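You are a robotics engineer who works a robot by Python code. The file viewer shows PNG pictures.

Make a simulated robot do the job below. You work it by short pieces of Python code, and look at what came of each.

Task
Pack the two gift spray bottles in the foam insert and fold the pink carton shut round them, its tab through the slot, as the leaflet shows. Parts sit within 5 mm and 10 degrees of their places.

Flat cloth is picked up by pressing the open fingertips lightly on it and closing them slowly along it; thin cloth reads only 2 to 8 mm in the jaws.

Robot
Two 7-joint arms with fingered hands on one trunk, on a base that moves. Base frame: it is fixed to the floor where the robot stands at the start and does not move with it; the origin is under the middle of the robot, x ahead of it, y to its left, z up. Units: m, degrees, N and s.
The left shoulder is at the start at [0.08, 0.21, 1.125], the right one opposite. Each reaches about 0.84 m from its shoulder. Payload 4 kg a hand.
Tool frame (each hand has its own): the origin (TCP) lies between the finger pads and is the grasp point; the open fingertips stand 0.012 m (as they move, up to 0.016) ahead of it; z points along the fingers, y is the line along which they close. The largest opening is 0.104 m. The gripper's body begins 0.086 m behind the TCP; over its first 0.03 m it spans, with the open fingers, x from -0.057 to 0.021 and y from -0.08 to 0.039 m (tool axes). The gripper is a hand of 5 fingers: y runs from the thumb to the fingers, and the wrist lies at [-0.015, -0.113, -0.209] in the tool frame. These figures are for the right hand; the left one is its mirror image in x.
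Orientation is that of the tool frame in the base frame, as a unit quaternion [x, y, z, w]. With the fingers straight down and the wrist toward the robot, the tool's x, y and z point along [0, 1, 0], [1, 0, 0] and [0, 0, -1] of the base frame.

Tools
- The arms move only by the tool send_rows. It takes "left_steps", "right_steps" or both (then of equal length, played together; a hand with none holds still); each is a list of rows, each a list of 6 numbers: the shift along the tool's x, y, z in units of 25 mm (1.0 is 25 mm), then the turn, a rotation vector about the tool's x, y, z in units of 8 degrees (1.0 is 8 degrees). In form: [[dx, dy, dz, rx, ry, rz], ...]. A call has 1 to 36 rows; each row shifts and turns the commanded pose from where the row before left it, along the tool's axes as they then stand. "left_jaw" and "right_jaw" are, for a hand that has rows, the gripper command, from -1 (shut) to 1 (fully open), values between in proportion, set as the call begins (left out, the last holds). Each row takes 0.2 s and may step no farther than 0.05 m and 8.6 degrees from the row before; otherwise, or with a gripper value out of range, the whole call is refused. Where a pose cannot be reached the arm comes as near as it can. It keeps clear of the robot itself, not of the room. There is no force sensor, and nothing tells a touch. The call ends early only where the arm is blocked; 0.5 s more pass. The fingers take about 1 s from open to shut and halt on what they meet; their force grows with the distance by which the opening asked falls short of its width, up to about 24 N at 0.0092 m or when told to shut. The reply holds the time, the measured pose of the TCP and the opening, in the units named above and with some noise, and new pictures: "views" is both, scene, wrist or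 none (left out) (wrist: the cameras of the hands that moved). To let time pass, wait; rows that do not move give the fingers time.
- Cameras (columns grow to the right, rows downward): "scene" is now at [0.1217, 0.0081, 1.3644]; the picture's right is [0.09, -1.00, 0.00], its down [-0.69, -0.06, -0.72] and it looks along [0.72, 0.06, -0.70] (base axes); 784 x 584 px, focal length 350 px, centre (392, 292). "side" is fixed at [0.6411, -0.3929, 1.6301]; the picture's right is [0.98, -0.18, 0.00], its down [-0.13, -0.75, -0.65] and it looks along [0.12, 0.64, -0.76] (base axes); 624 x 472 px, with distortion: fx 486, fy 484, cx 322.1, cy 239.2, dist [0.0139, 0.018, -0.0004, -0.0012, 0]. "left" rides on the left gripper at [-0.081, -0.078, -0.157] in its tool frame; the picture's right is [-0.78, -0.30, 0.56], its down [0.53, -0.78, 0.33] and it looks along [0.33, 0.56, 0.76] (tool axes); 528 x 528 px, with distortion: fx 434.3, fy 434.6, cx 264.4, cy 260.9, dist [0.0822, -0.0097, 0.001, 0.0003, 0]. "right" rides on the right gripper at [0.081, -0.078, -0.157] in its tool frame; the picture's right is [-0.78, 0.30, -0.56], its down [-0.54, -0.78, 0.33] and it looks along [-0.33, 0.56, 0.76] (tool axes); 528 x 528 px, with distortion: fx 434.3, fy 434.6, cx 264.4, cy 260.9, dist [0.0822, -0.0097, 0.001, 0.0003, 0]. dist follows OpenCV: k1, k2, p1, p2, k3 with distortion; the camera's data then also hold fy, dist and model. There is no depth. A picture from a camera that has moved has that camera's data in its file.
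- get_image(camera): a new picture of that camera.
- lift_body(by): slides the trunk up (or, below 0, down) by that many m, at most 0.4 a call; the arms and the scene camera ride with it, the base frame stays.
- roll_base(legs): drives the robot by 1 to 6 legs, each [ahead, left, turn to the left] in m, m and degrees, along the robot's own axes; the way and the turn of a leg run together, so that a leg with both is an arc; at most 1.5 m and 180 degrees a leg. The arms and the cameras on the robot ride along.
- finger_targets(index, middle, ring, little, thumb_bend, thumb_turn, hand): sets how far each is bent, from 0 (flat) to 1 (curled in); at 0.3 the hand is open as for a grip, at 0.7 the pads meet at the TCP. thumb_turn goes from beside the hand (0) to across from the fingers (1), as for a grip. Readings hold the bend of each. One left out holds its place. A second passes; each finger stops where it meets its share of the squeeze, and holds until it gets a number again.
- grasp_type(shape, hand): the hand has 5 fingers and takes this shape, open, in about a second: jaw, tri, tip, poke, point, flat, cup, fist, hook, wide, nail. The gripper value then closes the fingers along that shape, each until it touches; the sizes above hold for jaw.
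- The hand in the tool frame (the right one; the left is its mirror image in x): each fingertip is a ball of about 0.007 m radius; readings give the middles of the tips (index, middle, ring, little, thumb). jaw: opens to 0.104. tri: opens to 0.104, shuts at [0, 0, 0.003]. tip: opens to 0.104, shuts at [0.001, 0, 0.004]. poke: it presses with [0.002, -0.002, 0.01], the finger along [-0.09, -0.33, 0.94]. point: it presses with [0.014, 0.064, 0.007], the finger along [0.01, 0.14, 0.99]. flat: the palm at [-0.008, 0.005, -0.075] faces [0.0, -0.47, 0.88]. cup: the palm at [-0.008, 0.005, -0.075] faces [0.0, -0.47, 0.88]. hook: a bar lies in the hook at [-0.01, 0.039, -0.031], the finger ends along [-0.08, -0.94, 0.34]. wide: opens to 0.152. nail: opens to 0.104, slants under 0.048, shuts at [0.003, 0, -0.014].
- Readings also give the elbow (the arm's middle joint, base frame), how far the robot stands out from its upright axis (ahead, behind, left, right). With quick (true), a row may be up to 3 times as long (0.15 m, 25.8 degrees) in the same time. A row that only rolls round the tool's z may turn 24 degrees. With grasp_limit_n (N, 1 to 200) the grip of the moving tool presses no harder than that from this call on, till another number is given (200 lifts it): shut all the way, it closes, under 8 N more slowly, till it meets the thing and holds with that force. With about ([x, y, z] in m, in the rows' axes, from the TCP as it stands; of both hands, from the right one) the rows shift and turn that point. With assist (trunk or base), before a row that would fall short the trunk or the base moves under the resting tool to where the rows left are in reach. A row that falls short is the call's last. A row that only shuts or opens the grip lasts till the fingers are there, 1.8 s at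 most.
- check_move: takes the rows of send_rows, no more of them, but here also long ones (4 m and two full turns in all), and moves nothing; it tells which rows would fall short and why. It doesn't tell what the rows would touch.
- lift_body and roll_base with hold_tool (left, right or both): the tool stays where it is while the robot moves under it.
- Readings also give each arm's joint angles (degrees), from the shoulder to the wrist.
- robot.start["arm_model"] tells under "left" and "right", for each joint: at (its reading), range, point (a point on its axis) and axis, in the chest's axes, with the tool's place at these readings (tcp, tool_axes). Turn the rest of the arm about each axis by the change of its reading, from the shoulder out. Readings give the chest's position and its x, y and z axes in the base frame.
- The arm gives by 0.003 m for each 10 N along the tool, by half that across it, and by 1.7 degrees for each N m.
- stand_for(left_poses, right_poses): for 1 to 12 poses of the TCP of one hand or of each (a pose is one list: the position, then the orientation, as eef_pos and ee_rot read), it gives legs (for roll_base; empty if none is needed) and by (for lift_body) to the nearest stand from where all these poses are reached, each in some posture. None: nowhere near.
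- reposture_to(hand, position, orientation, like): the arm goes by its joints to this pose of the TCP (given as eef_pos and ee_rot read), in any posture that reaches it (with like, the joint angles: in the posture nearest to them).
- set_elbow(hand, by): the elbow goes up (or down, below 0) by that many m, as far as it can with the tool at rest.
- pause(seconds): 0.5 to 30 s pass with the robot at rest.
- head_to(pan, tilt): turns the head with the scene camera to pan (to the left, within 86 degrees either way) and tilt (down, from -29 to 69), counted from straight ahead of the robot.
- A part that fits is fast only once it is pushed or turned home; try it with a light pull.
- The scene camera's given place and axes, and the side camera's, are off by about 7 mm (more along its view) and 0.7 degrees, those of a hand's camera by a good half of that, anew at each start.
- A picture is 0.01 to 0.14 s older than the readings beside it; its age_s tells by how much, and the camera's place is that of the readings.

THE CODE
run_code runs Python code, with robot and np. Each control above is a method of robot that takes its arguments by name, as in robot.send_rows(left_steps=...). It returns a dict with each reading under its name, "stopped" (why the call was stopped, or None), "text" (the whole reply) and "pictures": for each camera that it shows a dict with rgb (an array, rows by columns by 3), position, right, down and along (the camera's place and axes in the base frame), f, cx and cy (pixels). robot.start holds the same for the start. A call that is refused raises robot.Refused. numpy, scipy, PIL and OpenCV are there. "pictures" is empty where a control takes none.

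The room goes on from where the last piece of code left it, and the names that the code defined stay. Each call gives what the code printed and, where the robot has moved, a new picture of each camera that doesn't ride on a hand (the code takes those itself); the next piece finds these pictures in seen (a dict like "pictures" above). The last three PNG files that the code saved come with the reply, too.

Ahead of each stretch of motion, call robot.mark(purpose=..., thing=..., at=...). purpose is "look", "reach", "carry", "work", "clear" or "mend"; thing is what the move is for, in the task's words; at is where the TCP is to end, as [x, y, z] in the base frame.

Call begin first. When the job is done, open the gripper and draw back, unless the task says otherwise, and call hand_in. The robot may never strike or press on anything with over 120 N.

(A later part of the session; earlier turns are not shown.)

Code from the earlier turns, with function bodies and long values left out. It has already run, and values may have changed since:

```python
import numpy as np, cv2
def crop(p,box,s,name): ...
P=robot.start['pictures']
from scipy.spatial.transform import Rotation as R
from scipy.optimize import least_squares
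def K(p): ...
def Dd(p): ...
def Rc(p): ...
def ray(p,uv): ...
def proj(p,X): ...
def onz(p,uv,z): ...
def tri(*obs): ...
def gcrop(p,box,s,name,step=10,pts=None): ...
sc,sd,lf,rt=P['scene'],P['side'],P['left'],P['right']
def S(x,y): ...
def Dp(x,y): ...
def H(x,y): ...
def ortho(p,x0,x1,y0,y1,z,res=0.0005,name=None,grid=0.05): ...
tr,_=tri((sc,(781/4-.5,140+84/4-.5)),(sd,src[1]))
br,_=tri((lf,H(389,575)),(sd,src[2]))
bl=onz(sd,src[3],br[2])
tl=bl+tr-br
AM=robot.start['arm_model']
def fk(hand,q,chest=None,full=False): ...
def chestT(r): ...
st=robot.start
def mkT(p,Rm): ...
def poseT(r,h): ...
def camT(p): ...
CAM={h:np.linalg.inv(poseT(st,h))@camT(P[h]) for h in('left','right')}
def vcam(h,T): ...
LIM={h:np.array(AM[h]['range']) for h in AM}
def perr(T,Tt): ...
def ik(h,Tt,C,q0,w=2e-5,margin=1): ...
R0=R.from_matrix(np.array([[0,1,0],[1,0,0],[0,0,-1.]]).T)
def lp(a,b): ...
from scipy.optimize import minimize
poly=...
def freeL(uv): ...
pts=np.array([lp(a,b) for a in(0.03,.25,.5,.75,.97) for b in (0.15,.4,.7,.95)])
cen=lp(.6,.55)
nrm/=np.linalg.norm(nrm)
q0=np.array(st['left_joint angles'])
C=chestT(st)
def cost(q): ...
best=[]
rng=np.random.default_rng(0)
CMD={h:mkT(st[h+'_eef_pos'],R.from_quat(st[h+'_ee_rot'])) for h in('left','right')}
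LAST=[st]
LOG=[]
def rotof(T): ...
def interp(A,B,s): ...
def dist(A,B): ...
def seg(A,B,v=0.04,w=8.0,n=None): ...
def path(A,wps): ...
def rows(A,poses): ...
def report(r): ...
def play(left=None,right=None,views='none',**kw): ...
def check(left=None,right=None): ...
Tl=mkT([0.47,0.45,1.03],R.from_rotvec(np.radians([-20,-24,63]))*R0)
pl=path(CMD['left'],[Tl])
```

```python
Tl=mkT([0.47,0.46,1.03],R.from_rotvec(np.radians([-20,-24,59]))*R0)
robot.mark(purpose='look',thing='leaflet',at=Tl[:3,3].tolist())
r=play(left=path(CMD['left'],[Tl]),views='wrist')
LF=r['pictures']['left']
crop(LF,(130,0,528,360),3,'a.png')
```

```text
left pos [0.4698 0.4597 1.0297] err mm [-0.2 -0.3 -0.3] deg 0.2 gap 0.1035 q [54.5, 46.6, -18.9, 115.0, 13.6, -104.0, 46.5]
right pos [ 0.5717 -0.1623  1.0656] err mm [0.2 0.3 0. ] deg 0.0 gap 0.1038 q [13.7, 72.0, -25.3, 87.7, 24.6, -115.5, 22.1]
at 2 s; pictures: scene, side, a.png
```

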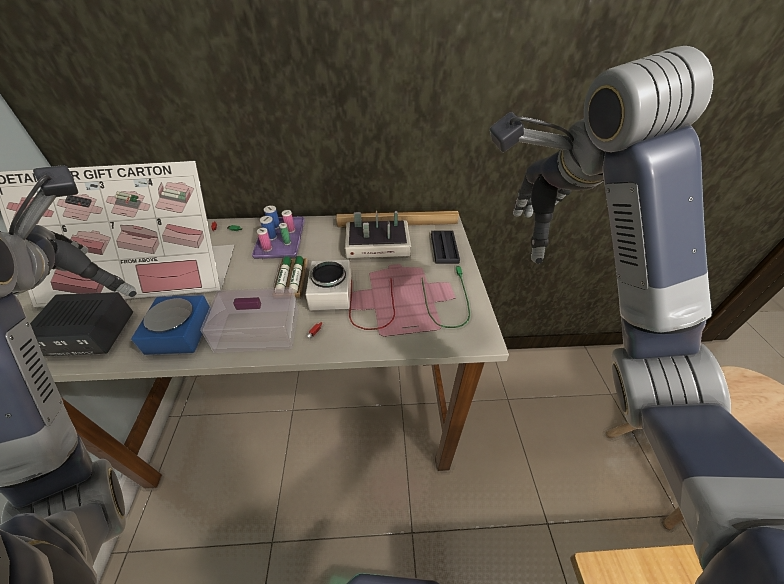

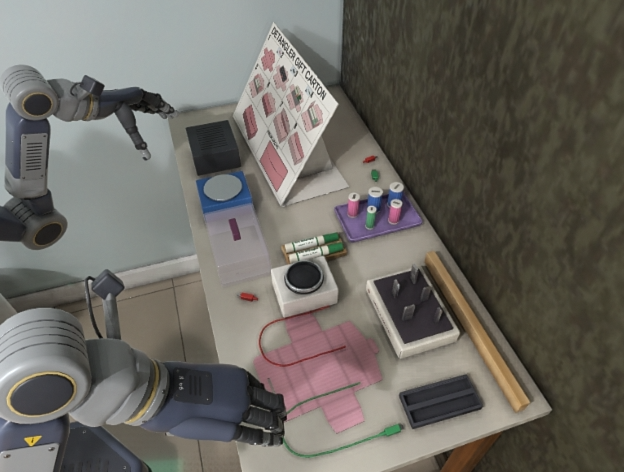

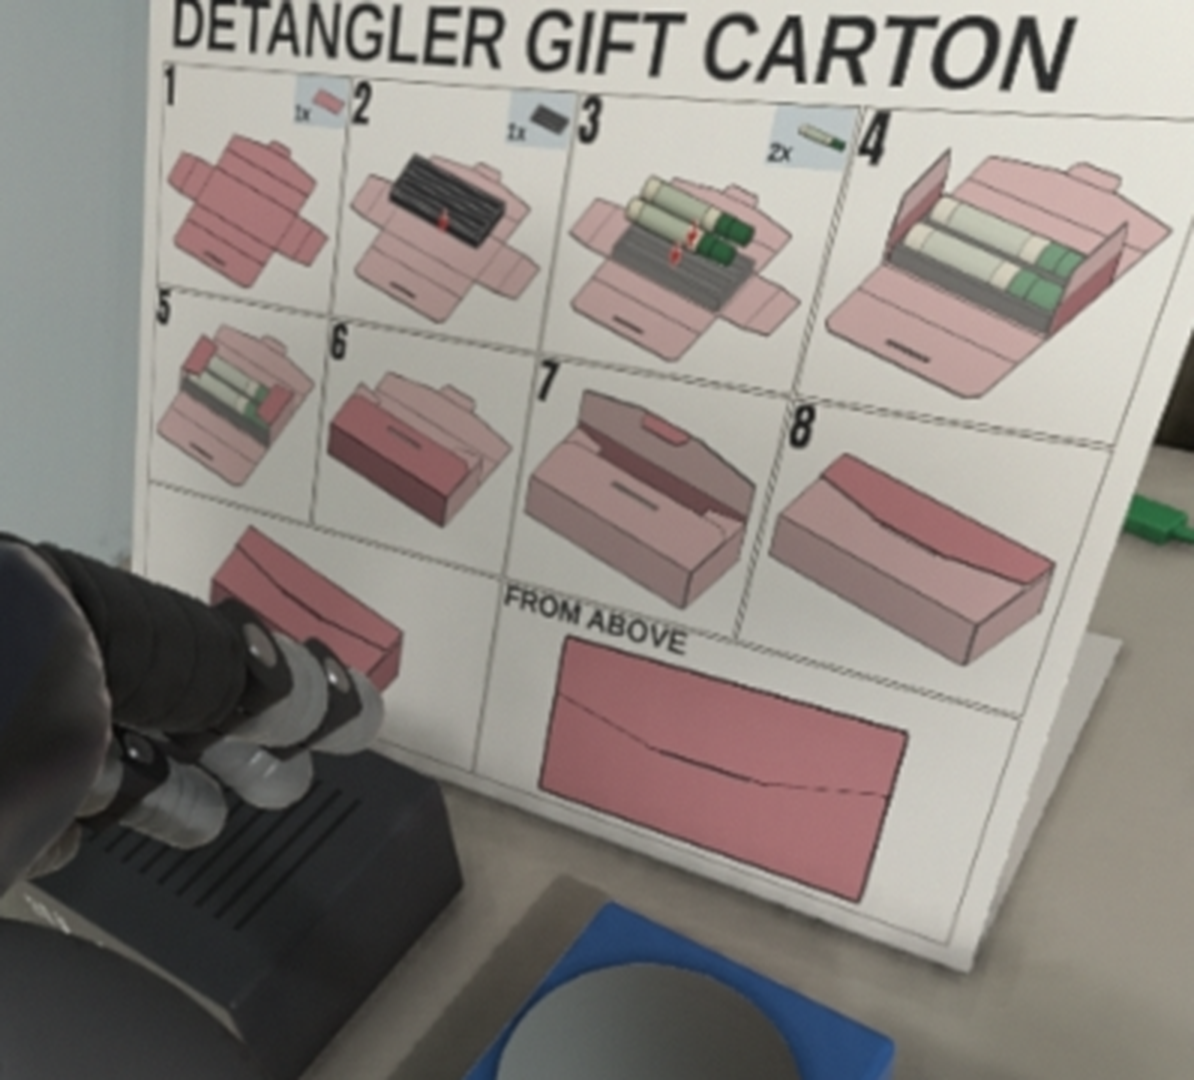

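```python
def avg(cam,n=4):
    ps=[robot.get_image(camera=cam)['pictures'][cam] for i in range(n)]
    p=dict(ps[-1]); p['rgb']=np.mean([q['rgb'] for q in ps],0).round().astype('u1')
    for k in('position','right','down','along'): p[k]=np.mean([q[k] for q in ps],0)
    return p
LF=avg('left')
crop(LF,(295,115,500,235),6,'a.png')
crop(LF,(310,30,528,145),6,'b.png')
crop(LF,(175,35,320,185),7,'c.png')
```

```text
at 2 s; pictures: a.png, b.png, c.png
```

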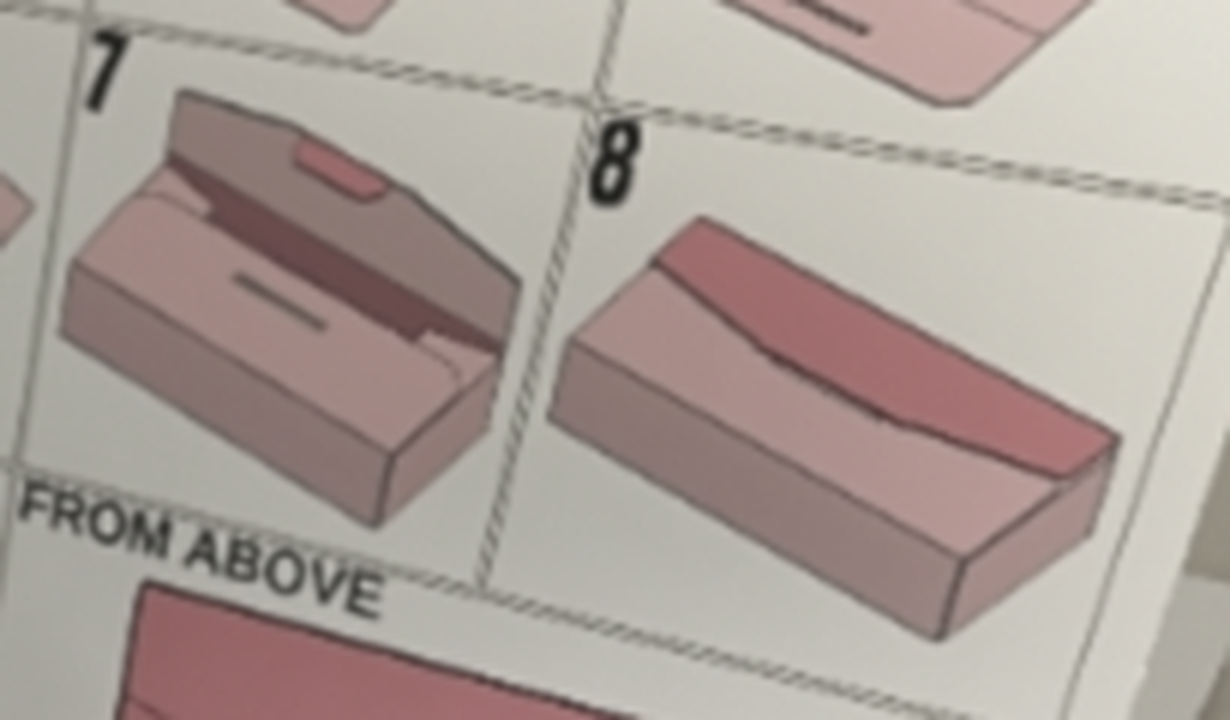

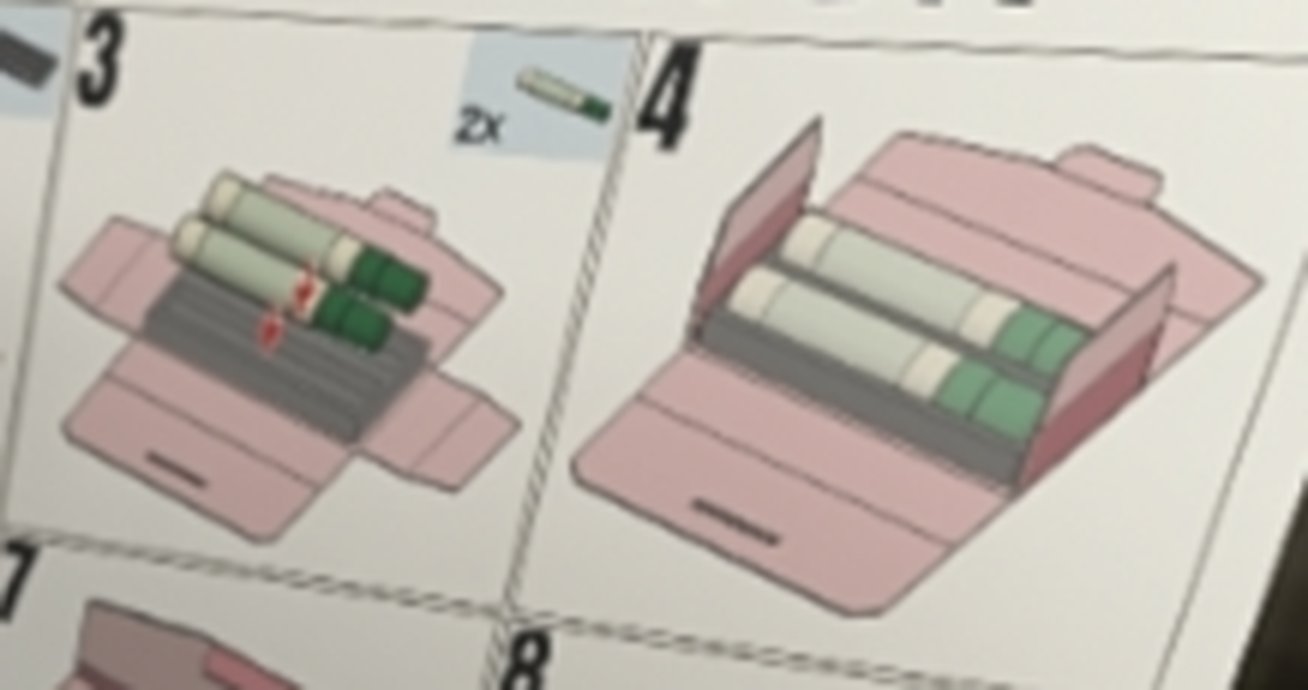

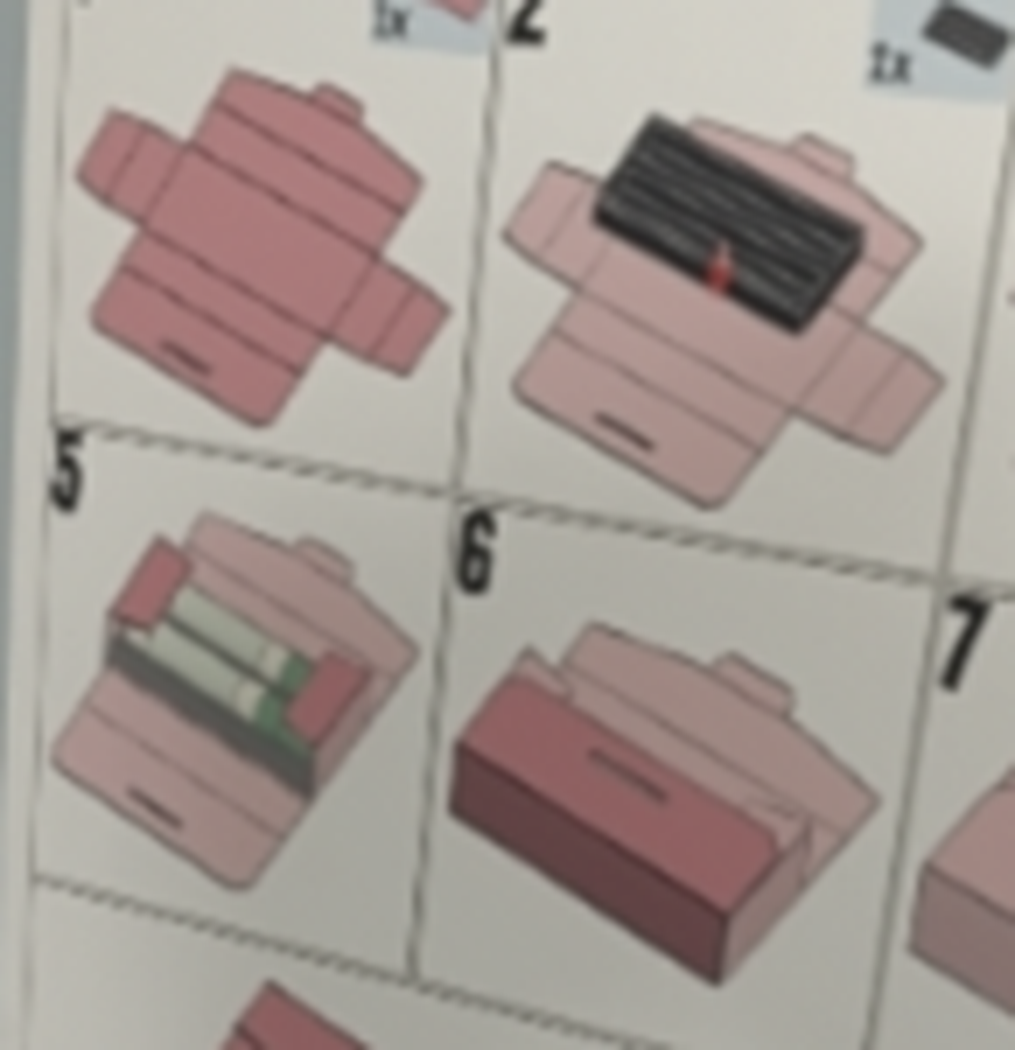

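```python
def Ryaw(yaw,pitch=0,roll=0):
    # yaw about base z; pitch>0 swings the fingers forward (toward the heading); roll about the heading
    return R.from_euler('z',yaw,degrees=True)*R.from_euler('x',roll,degrees=True)*R.from_euler('y',-pitch,degrees=True)*R0
def Cst(x,y,hd,dz): return mkT([x,y,1.1242+dz],R.from_euler('z',hd,degrees=True))
seeds=[[14,72,-25,88,25,-115,22],[0,50,0,70,0,-70,0],[30,60,-60,90,50,-80,-30],[-20,50,-40,80,30,-70,60],[20,70,-80,80,90,-60,-60]]
def bestik(h,T,C):
    b=None
    for s in seeds:
        q,e,a=ik(h,T,C,np.array(s,float),margin=4)
        if b is None or e+a*.003<b[1]+b[2]*.003-1e-4: b=(q,e,a)
        if e<5e-4 and a<.3: break
    return b
tests={'foam':('right',mkT([.92,-.075,.78],Ryaw(95))),'place':('right',mkT([.72,.03,.78],Ryaw(12))),
 'bottleR':('right',mkT([.76,.32,.79],Ryaw(97))),'bottleL':('left',mkT([.76,.32,.79],Ryaw(97))),
 'Rflap':('right',mkT([.74,-.10,.78],Ryaw(102))),'Lflap':('left',mkT([.69,.15,.78],Ryaw(-78))),
 'near':('right',mkT([.60,0,.78],Ryaw(12))),'nearp':('right',mkT([.60,0,.78],Ryaw(12,30))),'far':('right',mkT([.83,.05,.78],Ryaw(12))),'hold':('left',mkT([.72,.05,.8],Ryaw(-45)))}
for stand in [(.22,0,0,0),(.25,0,0,0),(.25,0,0,.1),(.28,0,0,.1),(.28,0,10,.1),(.28,0,0,.2),(.28,0.05,0,.15)]:
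    C=Cst(*stand); print(stand,{k:(round(b[1]*1000),round(b[2])) for k,(h,T) in tests.items() for b in [bestik(h,T,C)] if b[1]>.001 or b[2]>.5})
```

```text
(0.22, 0, 0, 0) {'foam': (28, 9), 'bottleR': (30, 9)}
(0.25, 0, 0, 0) {'foam': (15, 5), 'bottleR': (19, 6)}
(0.25, 0, 0, 0.1) {'foam': (29, 9), 'bottleR': (36, 9)}
(0.28, 0, 0, 0.1) {'foam': (16, 5), 'bottleR': (24, 6)}
(0.28, 0, 10, 0.1) {'foam': (2, 1), 'bottleR': (6, 2)}
(0.28, 0, 0, 0.2) {'foam': (39, 11), 'bottleR': (55, 11)}
(0.28, 0.05, 0, 0.15) {'foam': (26, 8), 'bottleR': (19, 5)}
at 2 s; pictures: none, as the robot has not moved
```

```python
Bnew=mkT([0.262,0.023,0],R.from_euler('z',9,degrees=True)); Bold=mkT([0.0029,0.0033,0],R.from_euler('z',-0.1,degrees=True))
Tw=mkT([0.63,0.19,0.92],Ryaw(-35))
cart=np.array([[.597,.07,.77],[.625,-.055,.77],[.722,-.098,.77],[.7745,-.086,.77],[.822,-.019,.77],[.793,.119,.77],[.72,.16,.77],[.66,.15,.77]])
print(proj(vcam('left',Tw),cart).round(0).tolist(),freeL(proj(vcam('left',Tw),cart)).round(0))
Tpre=Bold@np.linalg.inv(Bnew)@Tw; print(Tpre[:3,3])
print(ik('left',Tpre,chestT(LAST[0]),np.array(LAST[0]['left_joint angles'])))
for pit in (0,15,25):
  for xy in ([.6,.19],[.63,.17],[.66,.19]):
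    Tw=mkT(xy+[0.92],Ryaw(-35,pit)); Tpre=Bold@np.linalg.inv(Bnew)@Tw
    print(pit,xy,freeL(proj(vcam('left',Tw),cart)).round(0),vcam('left',Tw)['position'],ik('left',Tpre,chestT(LAST[0]),np.array(LAST[0]['left_joint angles'])))
```

```text
[[519.0, 244.0], [561.0, 70.0], [451.0, 21.0], [389.0, 35.0], [315.0, 96.0], [271.0, 227.0], [309.0, 295.0], [377.0, 314.0]] [  9. -33.  21.  35.  96.  10.  73. 137.]
[0.3927 0.11   0.92  ]
(array([  36.0577,   37.961 ,  -45.1161,  124.899 ,   47.7879, -106.8368,   -0.2148]), np.float64(3.7613645643655255e-06), np.float64(0.0021908897211623648))
0 [0.6, 0.19] [ 57.  15.  22.  36.  94.   3.  45. 101.] [0.4901 0.1685 1.0761] (array([  39.0754,   35.095 ,  -46.1908,  131.0303,   48.3516, -109.8927,    0.9208]), np.float64(4.827890187632444e-06), np.float64(0.002249878736460857))
0 [0.63, 0.17] [ 23. -19.  42.  55. 114.   4.  78. 117.] [0.5201 0.1485 1.0761] (array([  32.9396,   38.8111,  -47.066 ,  125.1794,   45.7964, -106.0706,    3.7747]), np.float64(3.0788514113805455e-06), np.float64(0.0019479749974162708))
0 [0.66, 0.19] [-47. -89.  19.  34.  99.  29. 104. 114.] [0.5501 0.1685 1.0761] (array([  33.0101,   40.7333,  -43.842 ,  118.61  ,   47.3217, -103.9421,   -1.6261]), np.float64(3.2277175526681952e-06), np.float64(0.002237828512599427))
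15 [0.6, 0.19] [ 17. -28.  66. 111. 107.  41.  90. 113.] [0.4592 0.1902 1.0506] (array([  46.6868,   14.4884,  -40.3394,  137.3562,   45.9005, -100.1546,  -19.0918]), np.float64(1.3974487700358622e-05), np.float64(0.00534434459718658))
15 [0.63, 0.17] [-20. -64.  45. 104. 104.  63.  72.  89.] [0.4892 0.1702 1.0506] (array([ 43.3608,  20.7693, -46.7895, 132.5272,  42.5166, -93.9417, -12.042 ]), np.float64(1.0843466430371822e-05), np.float64(0.0045061015452290505))
15 [0.66, 0.19] [-101. -139.   -4.   65.  139.   83.  100.   82.] [0.5192 0.1902 1.0506] (array([ 42.5827,  25.5652, -43.4945, 125.7395,  46.5045, -91.6631, -14.2694]), np.float64(8.351400149201419e-06), np.float64(0.004060189717946362))
25 [0.6, 0.19] [-13. -62.  34.  88. 111.  83.  77.  94.] [0.442  0.2022 1.0286] (array([ 44.9237,  -0.3362, -28.1867, 138.5992,  50.4626, -93.802 , -35.6759]), np.float64(1.8983552093487173e-05), np.float64(0.007635158712498813))
25 [0.63, 0.17] [ -53. -100.   14.   74.  117.   94.   52.   73.] [0.472  0.1822 1.0286] (array([ 42.1659,   4.7843, -36.2666, 134.6514,  44.4515, -87.213 , -29.0179]), np.float64(1.6599178241542936e-05), np.float64(0.006986393088303621))
25 [0.66, 0.19] [-144. -182.  -36.   33.  115.  122.   81.   60.] [0.502  0.2022 1.0286] (array([ 44.7051,  12.4551, -37.729 , 127.923 ,  48.7654, -84.8602, -27.9317]), np.float64(1.2853608003339836e-05), np.float64(0.006037804122690607))
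at 2 s; pictures: none, as the robot has not moved
```

```python
def sync(r,hands=('left','right')):
    for h in hands: CMD[h]=poseT(r,h)
    report(r)
robot.mark(purpose='reach',thing='pink carton',at=[0.84,-0.05,1.066])
r=robot.roll_base(legs=[[0.26,0,9]]); sync(r); print(r['robot x, y, heading'],r['stands out'])
Tw=mkT([0.61,0.18,0.93],Ryaw(-35,8))
pl=path(CMD['left'],[mkT([0.62,0.33,1.0],Ryaw(10,15)),Tw]); _=check(left=pl)
```

```text
left pos [0.6501 0.5502 1.0285] err mm [0. 0. 0.] deg 0.0 gap 0.1035 q [54.4, 46.6, -19.1, 115.0, 13.4, -104.1, 46.7]
right pos [ 0.848  -0.0497  1.065 ] err mm [0. 0. 0.] deg 0.0 gap 0.1038 q [13.7, 72.0, -25.3, 87.7, 24.6, -115.4, 22.1]
[0.2571, 0.02, 9.4] [0.648, 0.27, 0.541, 0.349]
every row is in reach
left fingertips at the last pose, as now bent (base frame): [[0.652, 0.14, 0.938], [0.663, 0.153, 0.937], [0.673, 0.167, 0.941], [0.677, 0.183, 0.959], [0.561, 0.211, 0.922]]
at 5 s; pictures: scene, side
```

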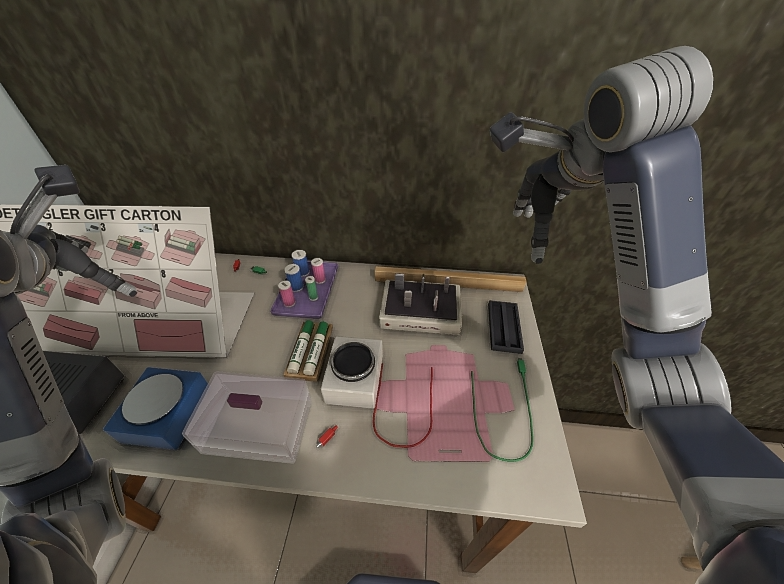

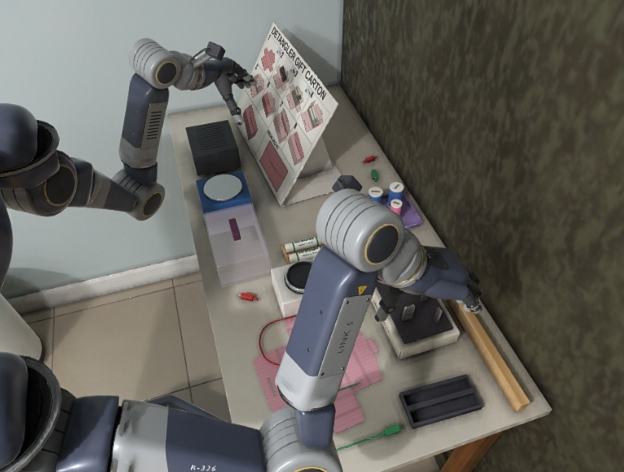

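```python
SC1=avg('scene',6); RT1=avg('right',4)
crop(SC1,(350,330,560,480),6,'a.png')
robot.mark(purpose='reach',thing='pink carton',at=Tw[:3,3].tolist())
r=play(left=pl)
LF1=avg('left',6)
crop(LF1,(0,0,528,528),2,'b.png')
crop(RT1,(0,0,528,528),2,'c.png')
```

```text
left pos [0.6102 0.1782 0.9321] err mm [ 0.2 -1.8  2.1] deg 0.3 gap 0.1035 q [52.9, 39.5, -60.2, 133.8, 53.3, -94.6, 4.9]
right pos [ 0.8477 -0.0507  1.0654] err mm [-0.3 -1.   0.4] deg 0.1 gap 0.1038 q [13.8, 71.8, -25.3, 87.8, 24.6, -115.4, 22.1]
at 8 s; pictures: scene, side, a.png, b.png, c.png
```

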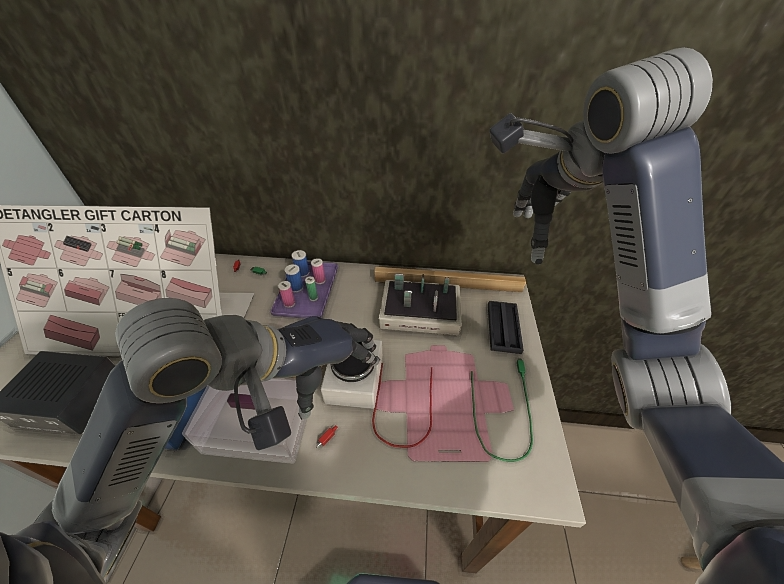

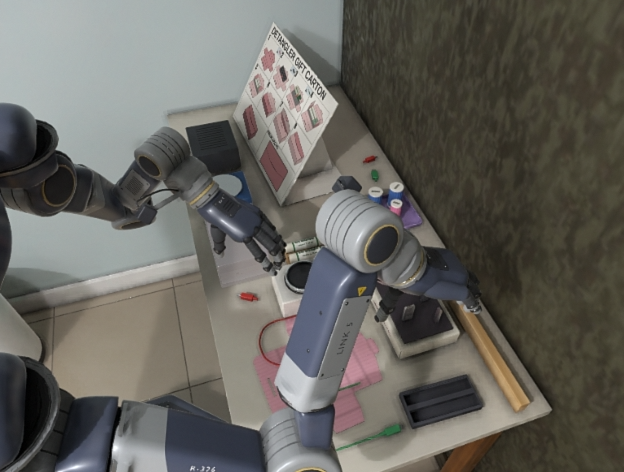

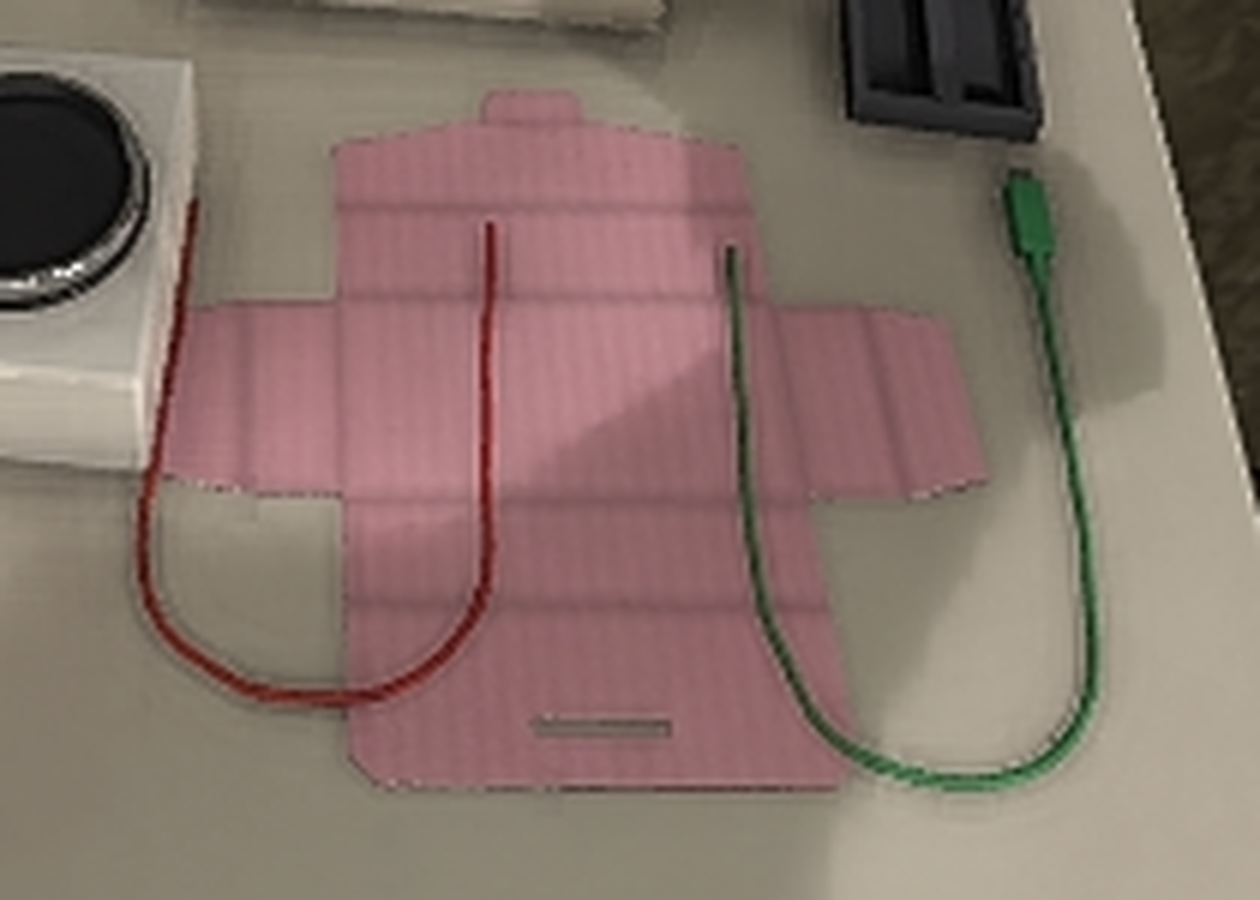

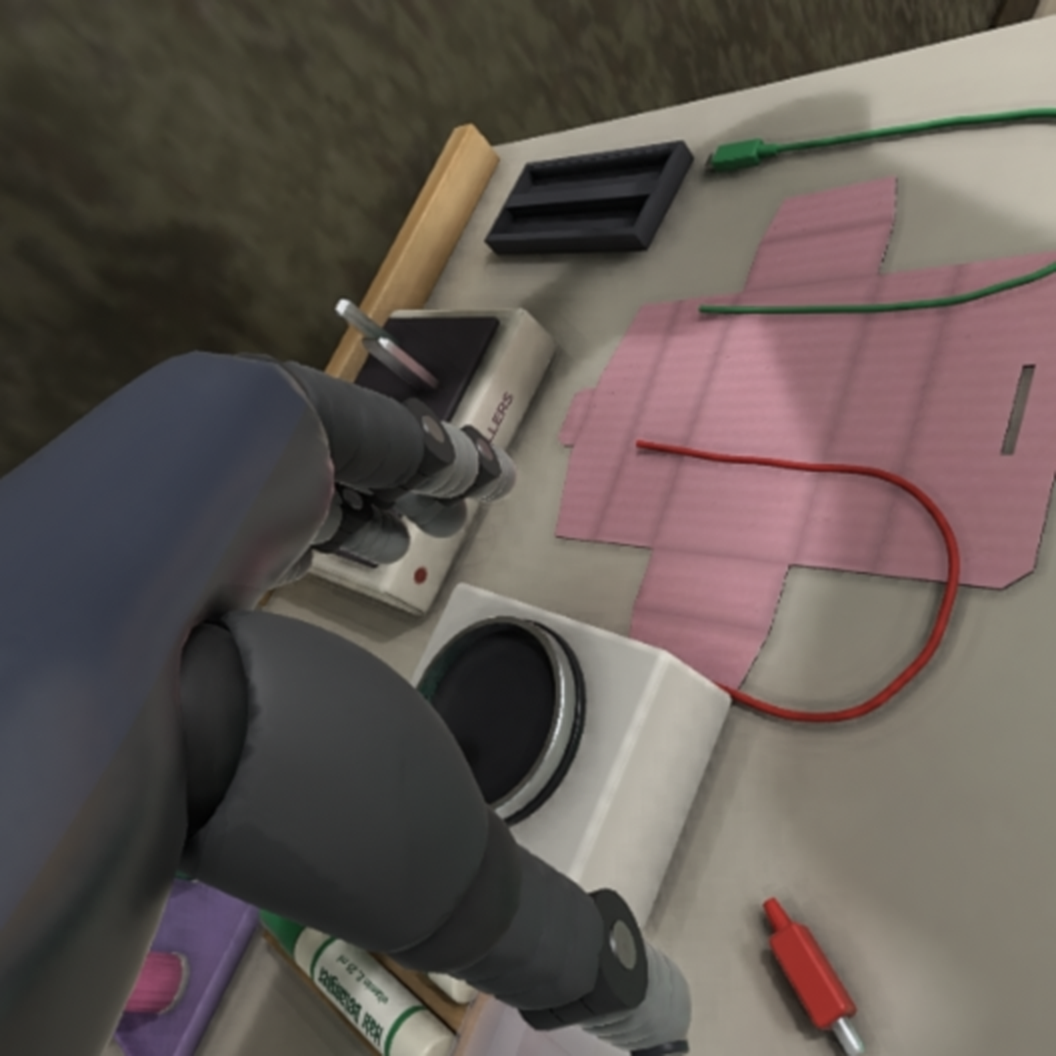

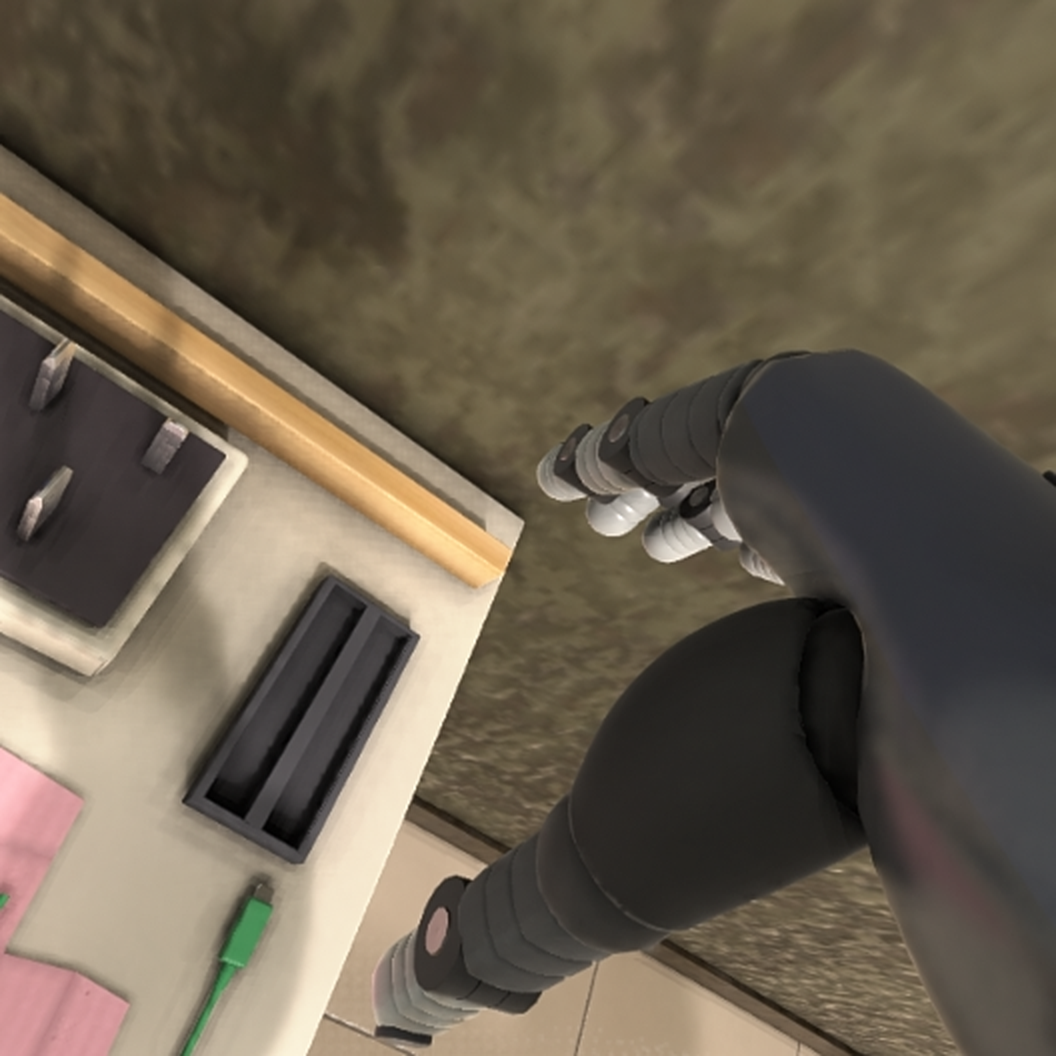

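```python
crop(LF1,(420,170,528,370),6,'a.png')
crop(LF1,(270,130,420,300),7,'b.png')
crop(LF1,(340,50,528,180),6,'c.png')
```

```text
at 8 s; pictures: a.png, b.png, c.png
```

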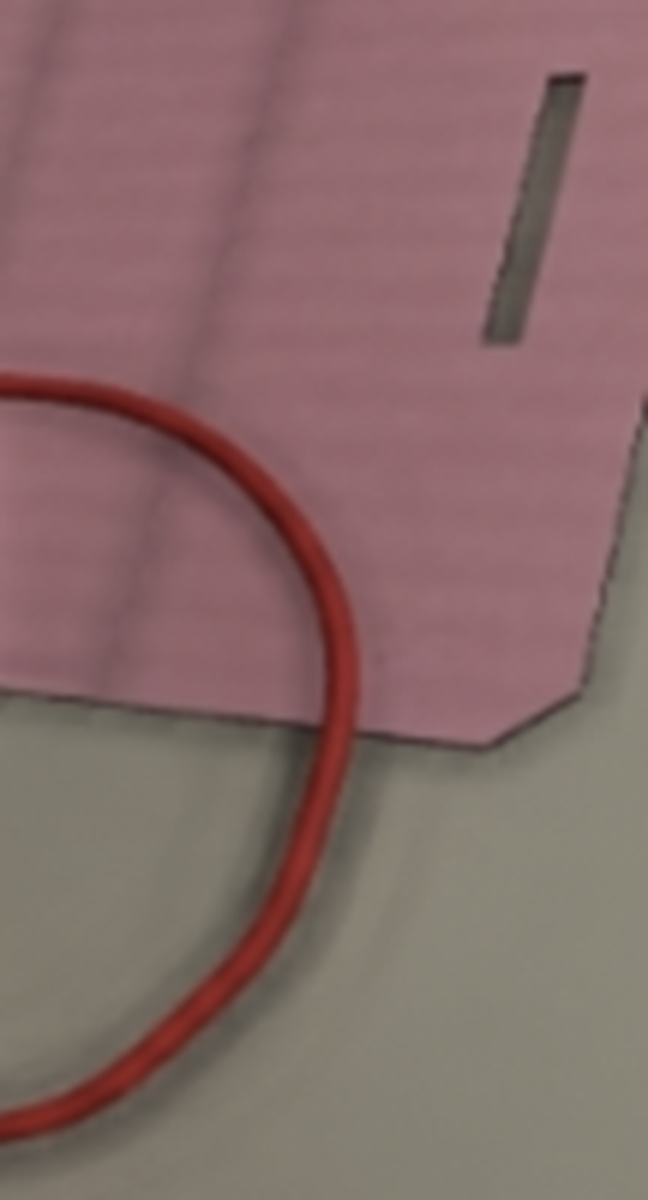

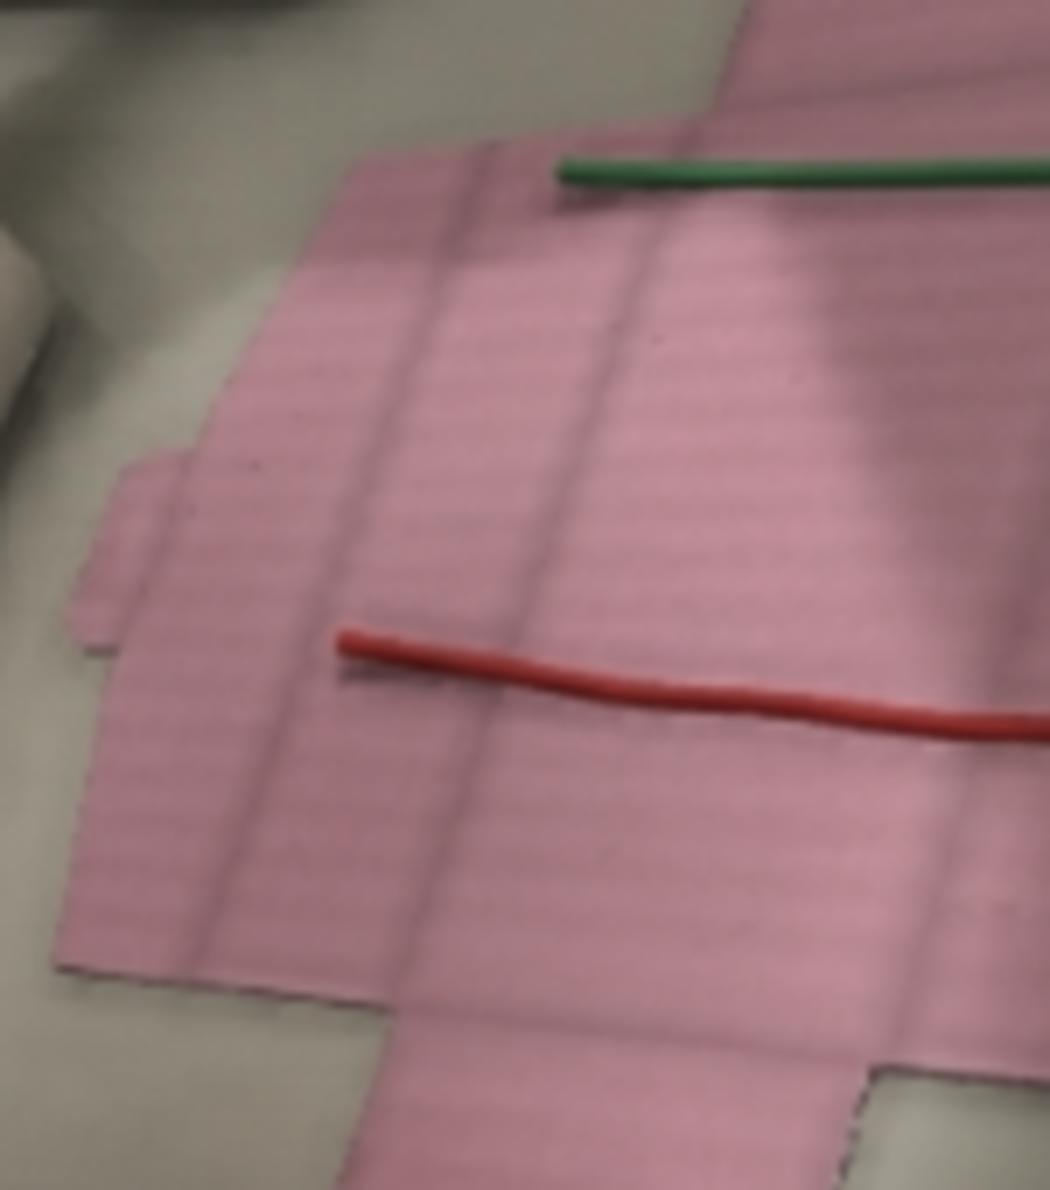

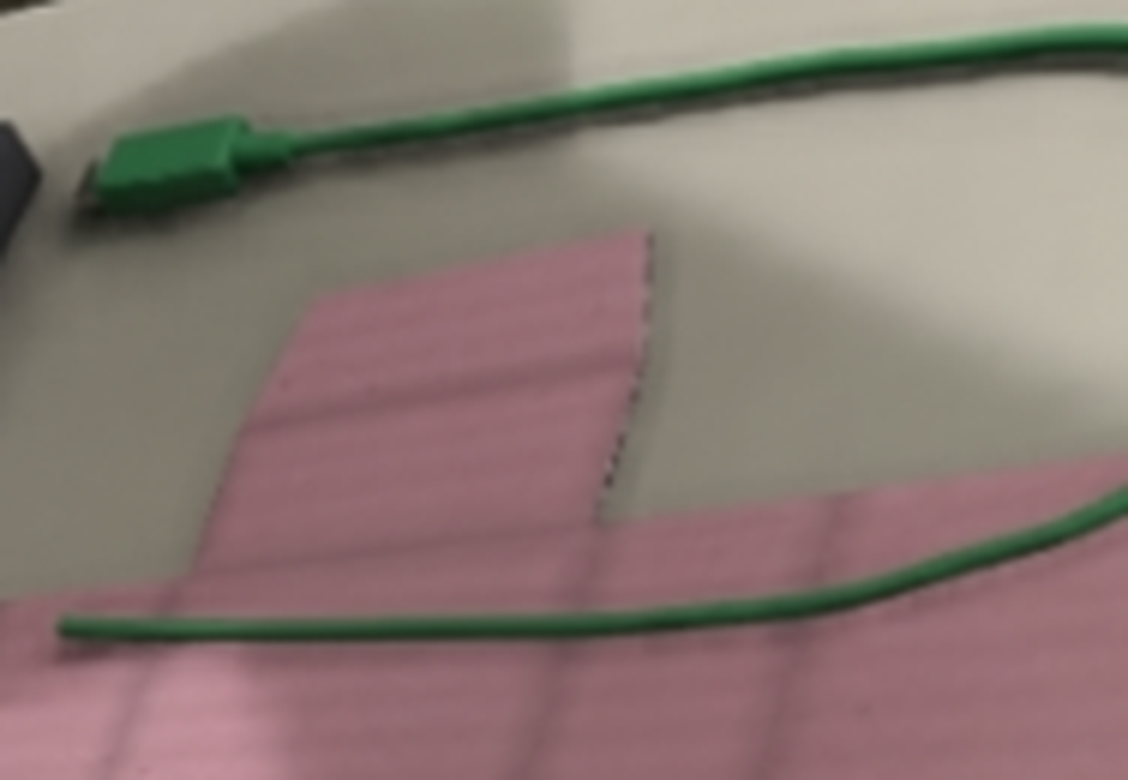

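```python
def S1(x,y): return (350+x/6-.5,330+y/6-.5)
print(tri((SC1,S1(333,152)),(LF1,H(557,536)),(lf,H(836,79))))
print(tri((SC1,S1(741,147)),(LF1,H(641,305)),(rt,H(172,274)),(RT1,H(83,799))))
print(tri((SC1,S1(987,480)),(LF1,H(897,177)),(rt,H(212,488))))
print(tri((SC1,S1(947,320)),(LF1,H(785,199)),(rt,H(238,405)),(RT1,H(130,1005))))
def orthoF(p,F,x0,x1,y0,y1,res=0.00025,name=None,grid=0.02):
    q=dict(p); Fi=np.linalg.inv(F); q['position']=(Fi@np.r_[p['position'],1])[:3]
    for k in('right','down','along'): q[k]=Fi[:3,:3]@p[k]
    return ortho(q,x0,x1,y0,y1,0,res,name,grid)
F0=mkT([0.718,0.03,0.771],R.from_euler('z',12,degrees=True))
orthoF(LF1,F0,-.135,.125,-.15,.15,name='a.png'); orthoF(SC1,F0,-.135,.125,-.15,.15,name='b.png'); orthoF(rt,F0,-.135,.125,-.15,.15,name='c.png')
```

```text
(array([0.7912, 0.1231, 0.7739]), [np.float64(0.0039), np.float64(0.0033), np.float64(0.0014)])
(array([ 0.8296, -0.0141,  0.7679]), [np.float64(0.0066), np.float64(0.0007), np.float64(0.0047), np.float64(0.0016)])
(array([ 0.7236, -0.0953,  0.7698]), [np.float64(0.006), np.float64(0.0021), np.float64(0.004)])
(array([ 0.777 , -0.0834,  0.77  ]), [np.float64(0.0063), np.float64(0.0017), np.float64(0.0033), np.float64(0.0022)])
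at 8 s; pictures: a.png, b.png, c.png
```

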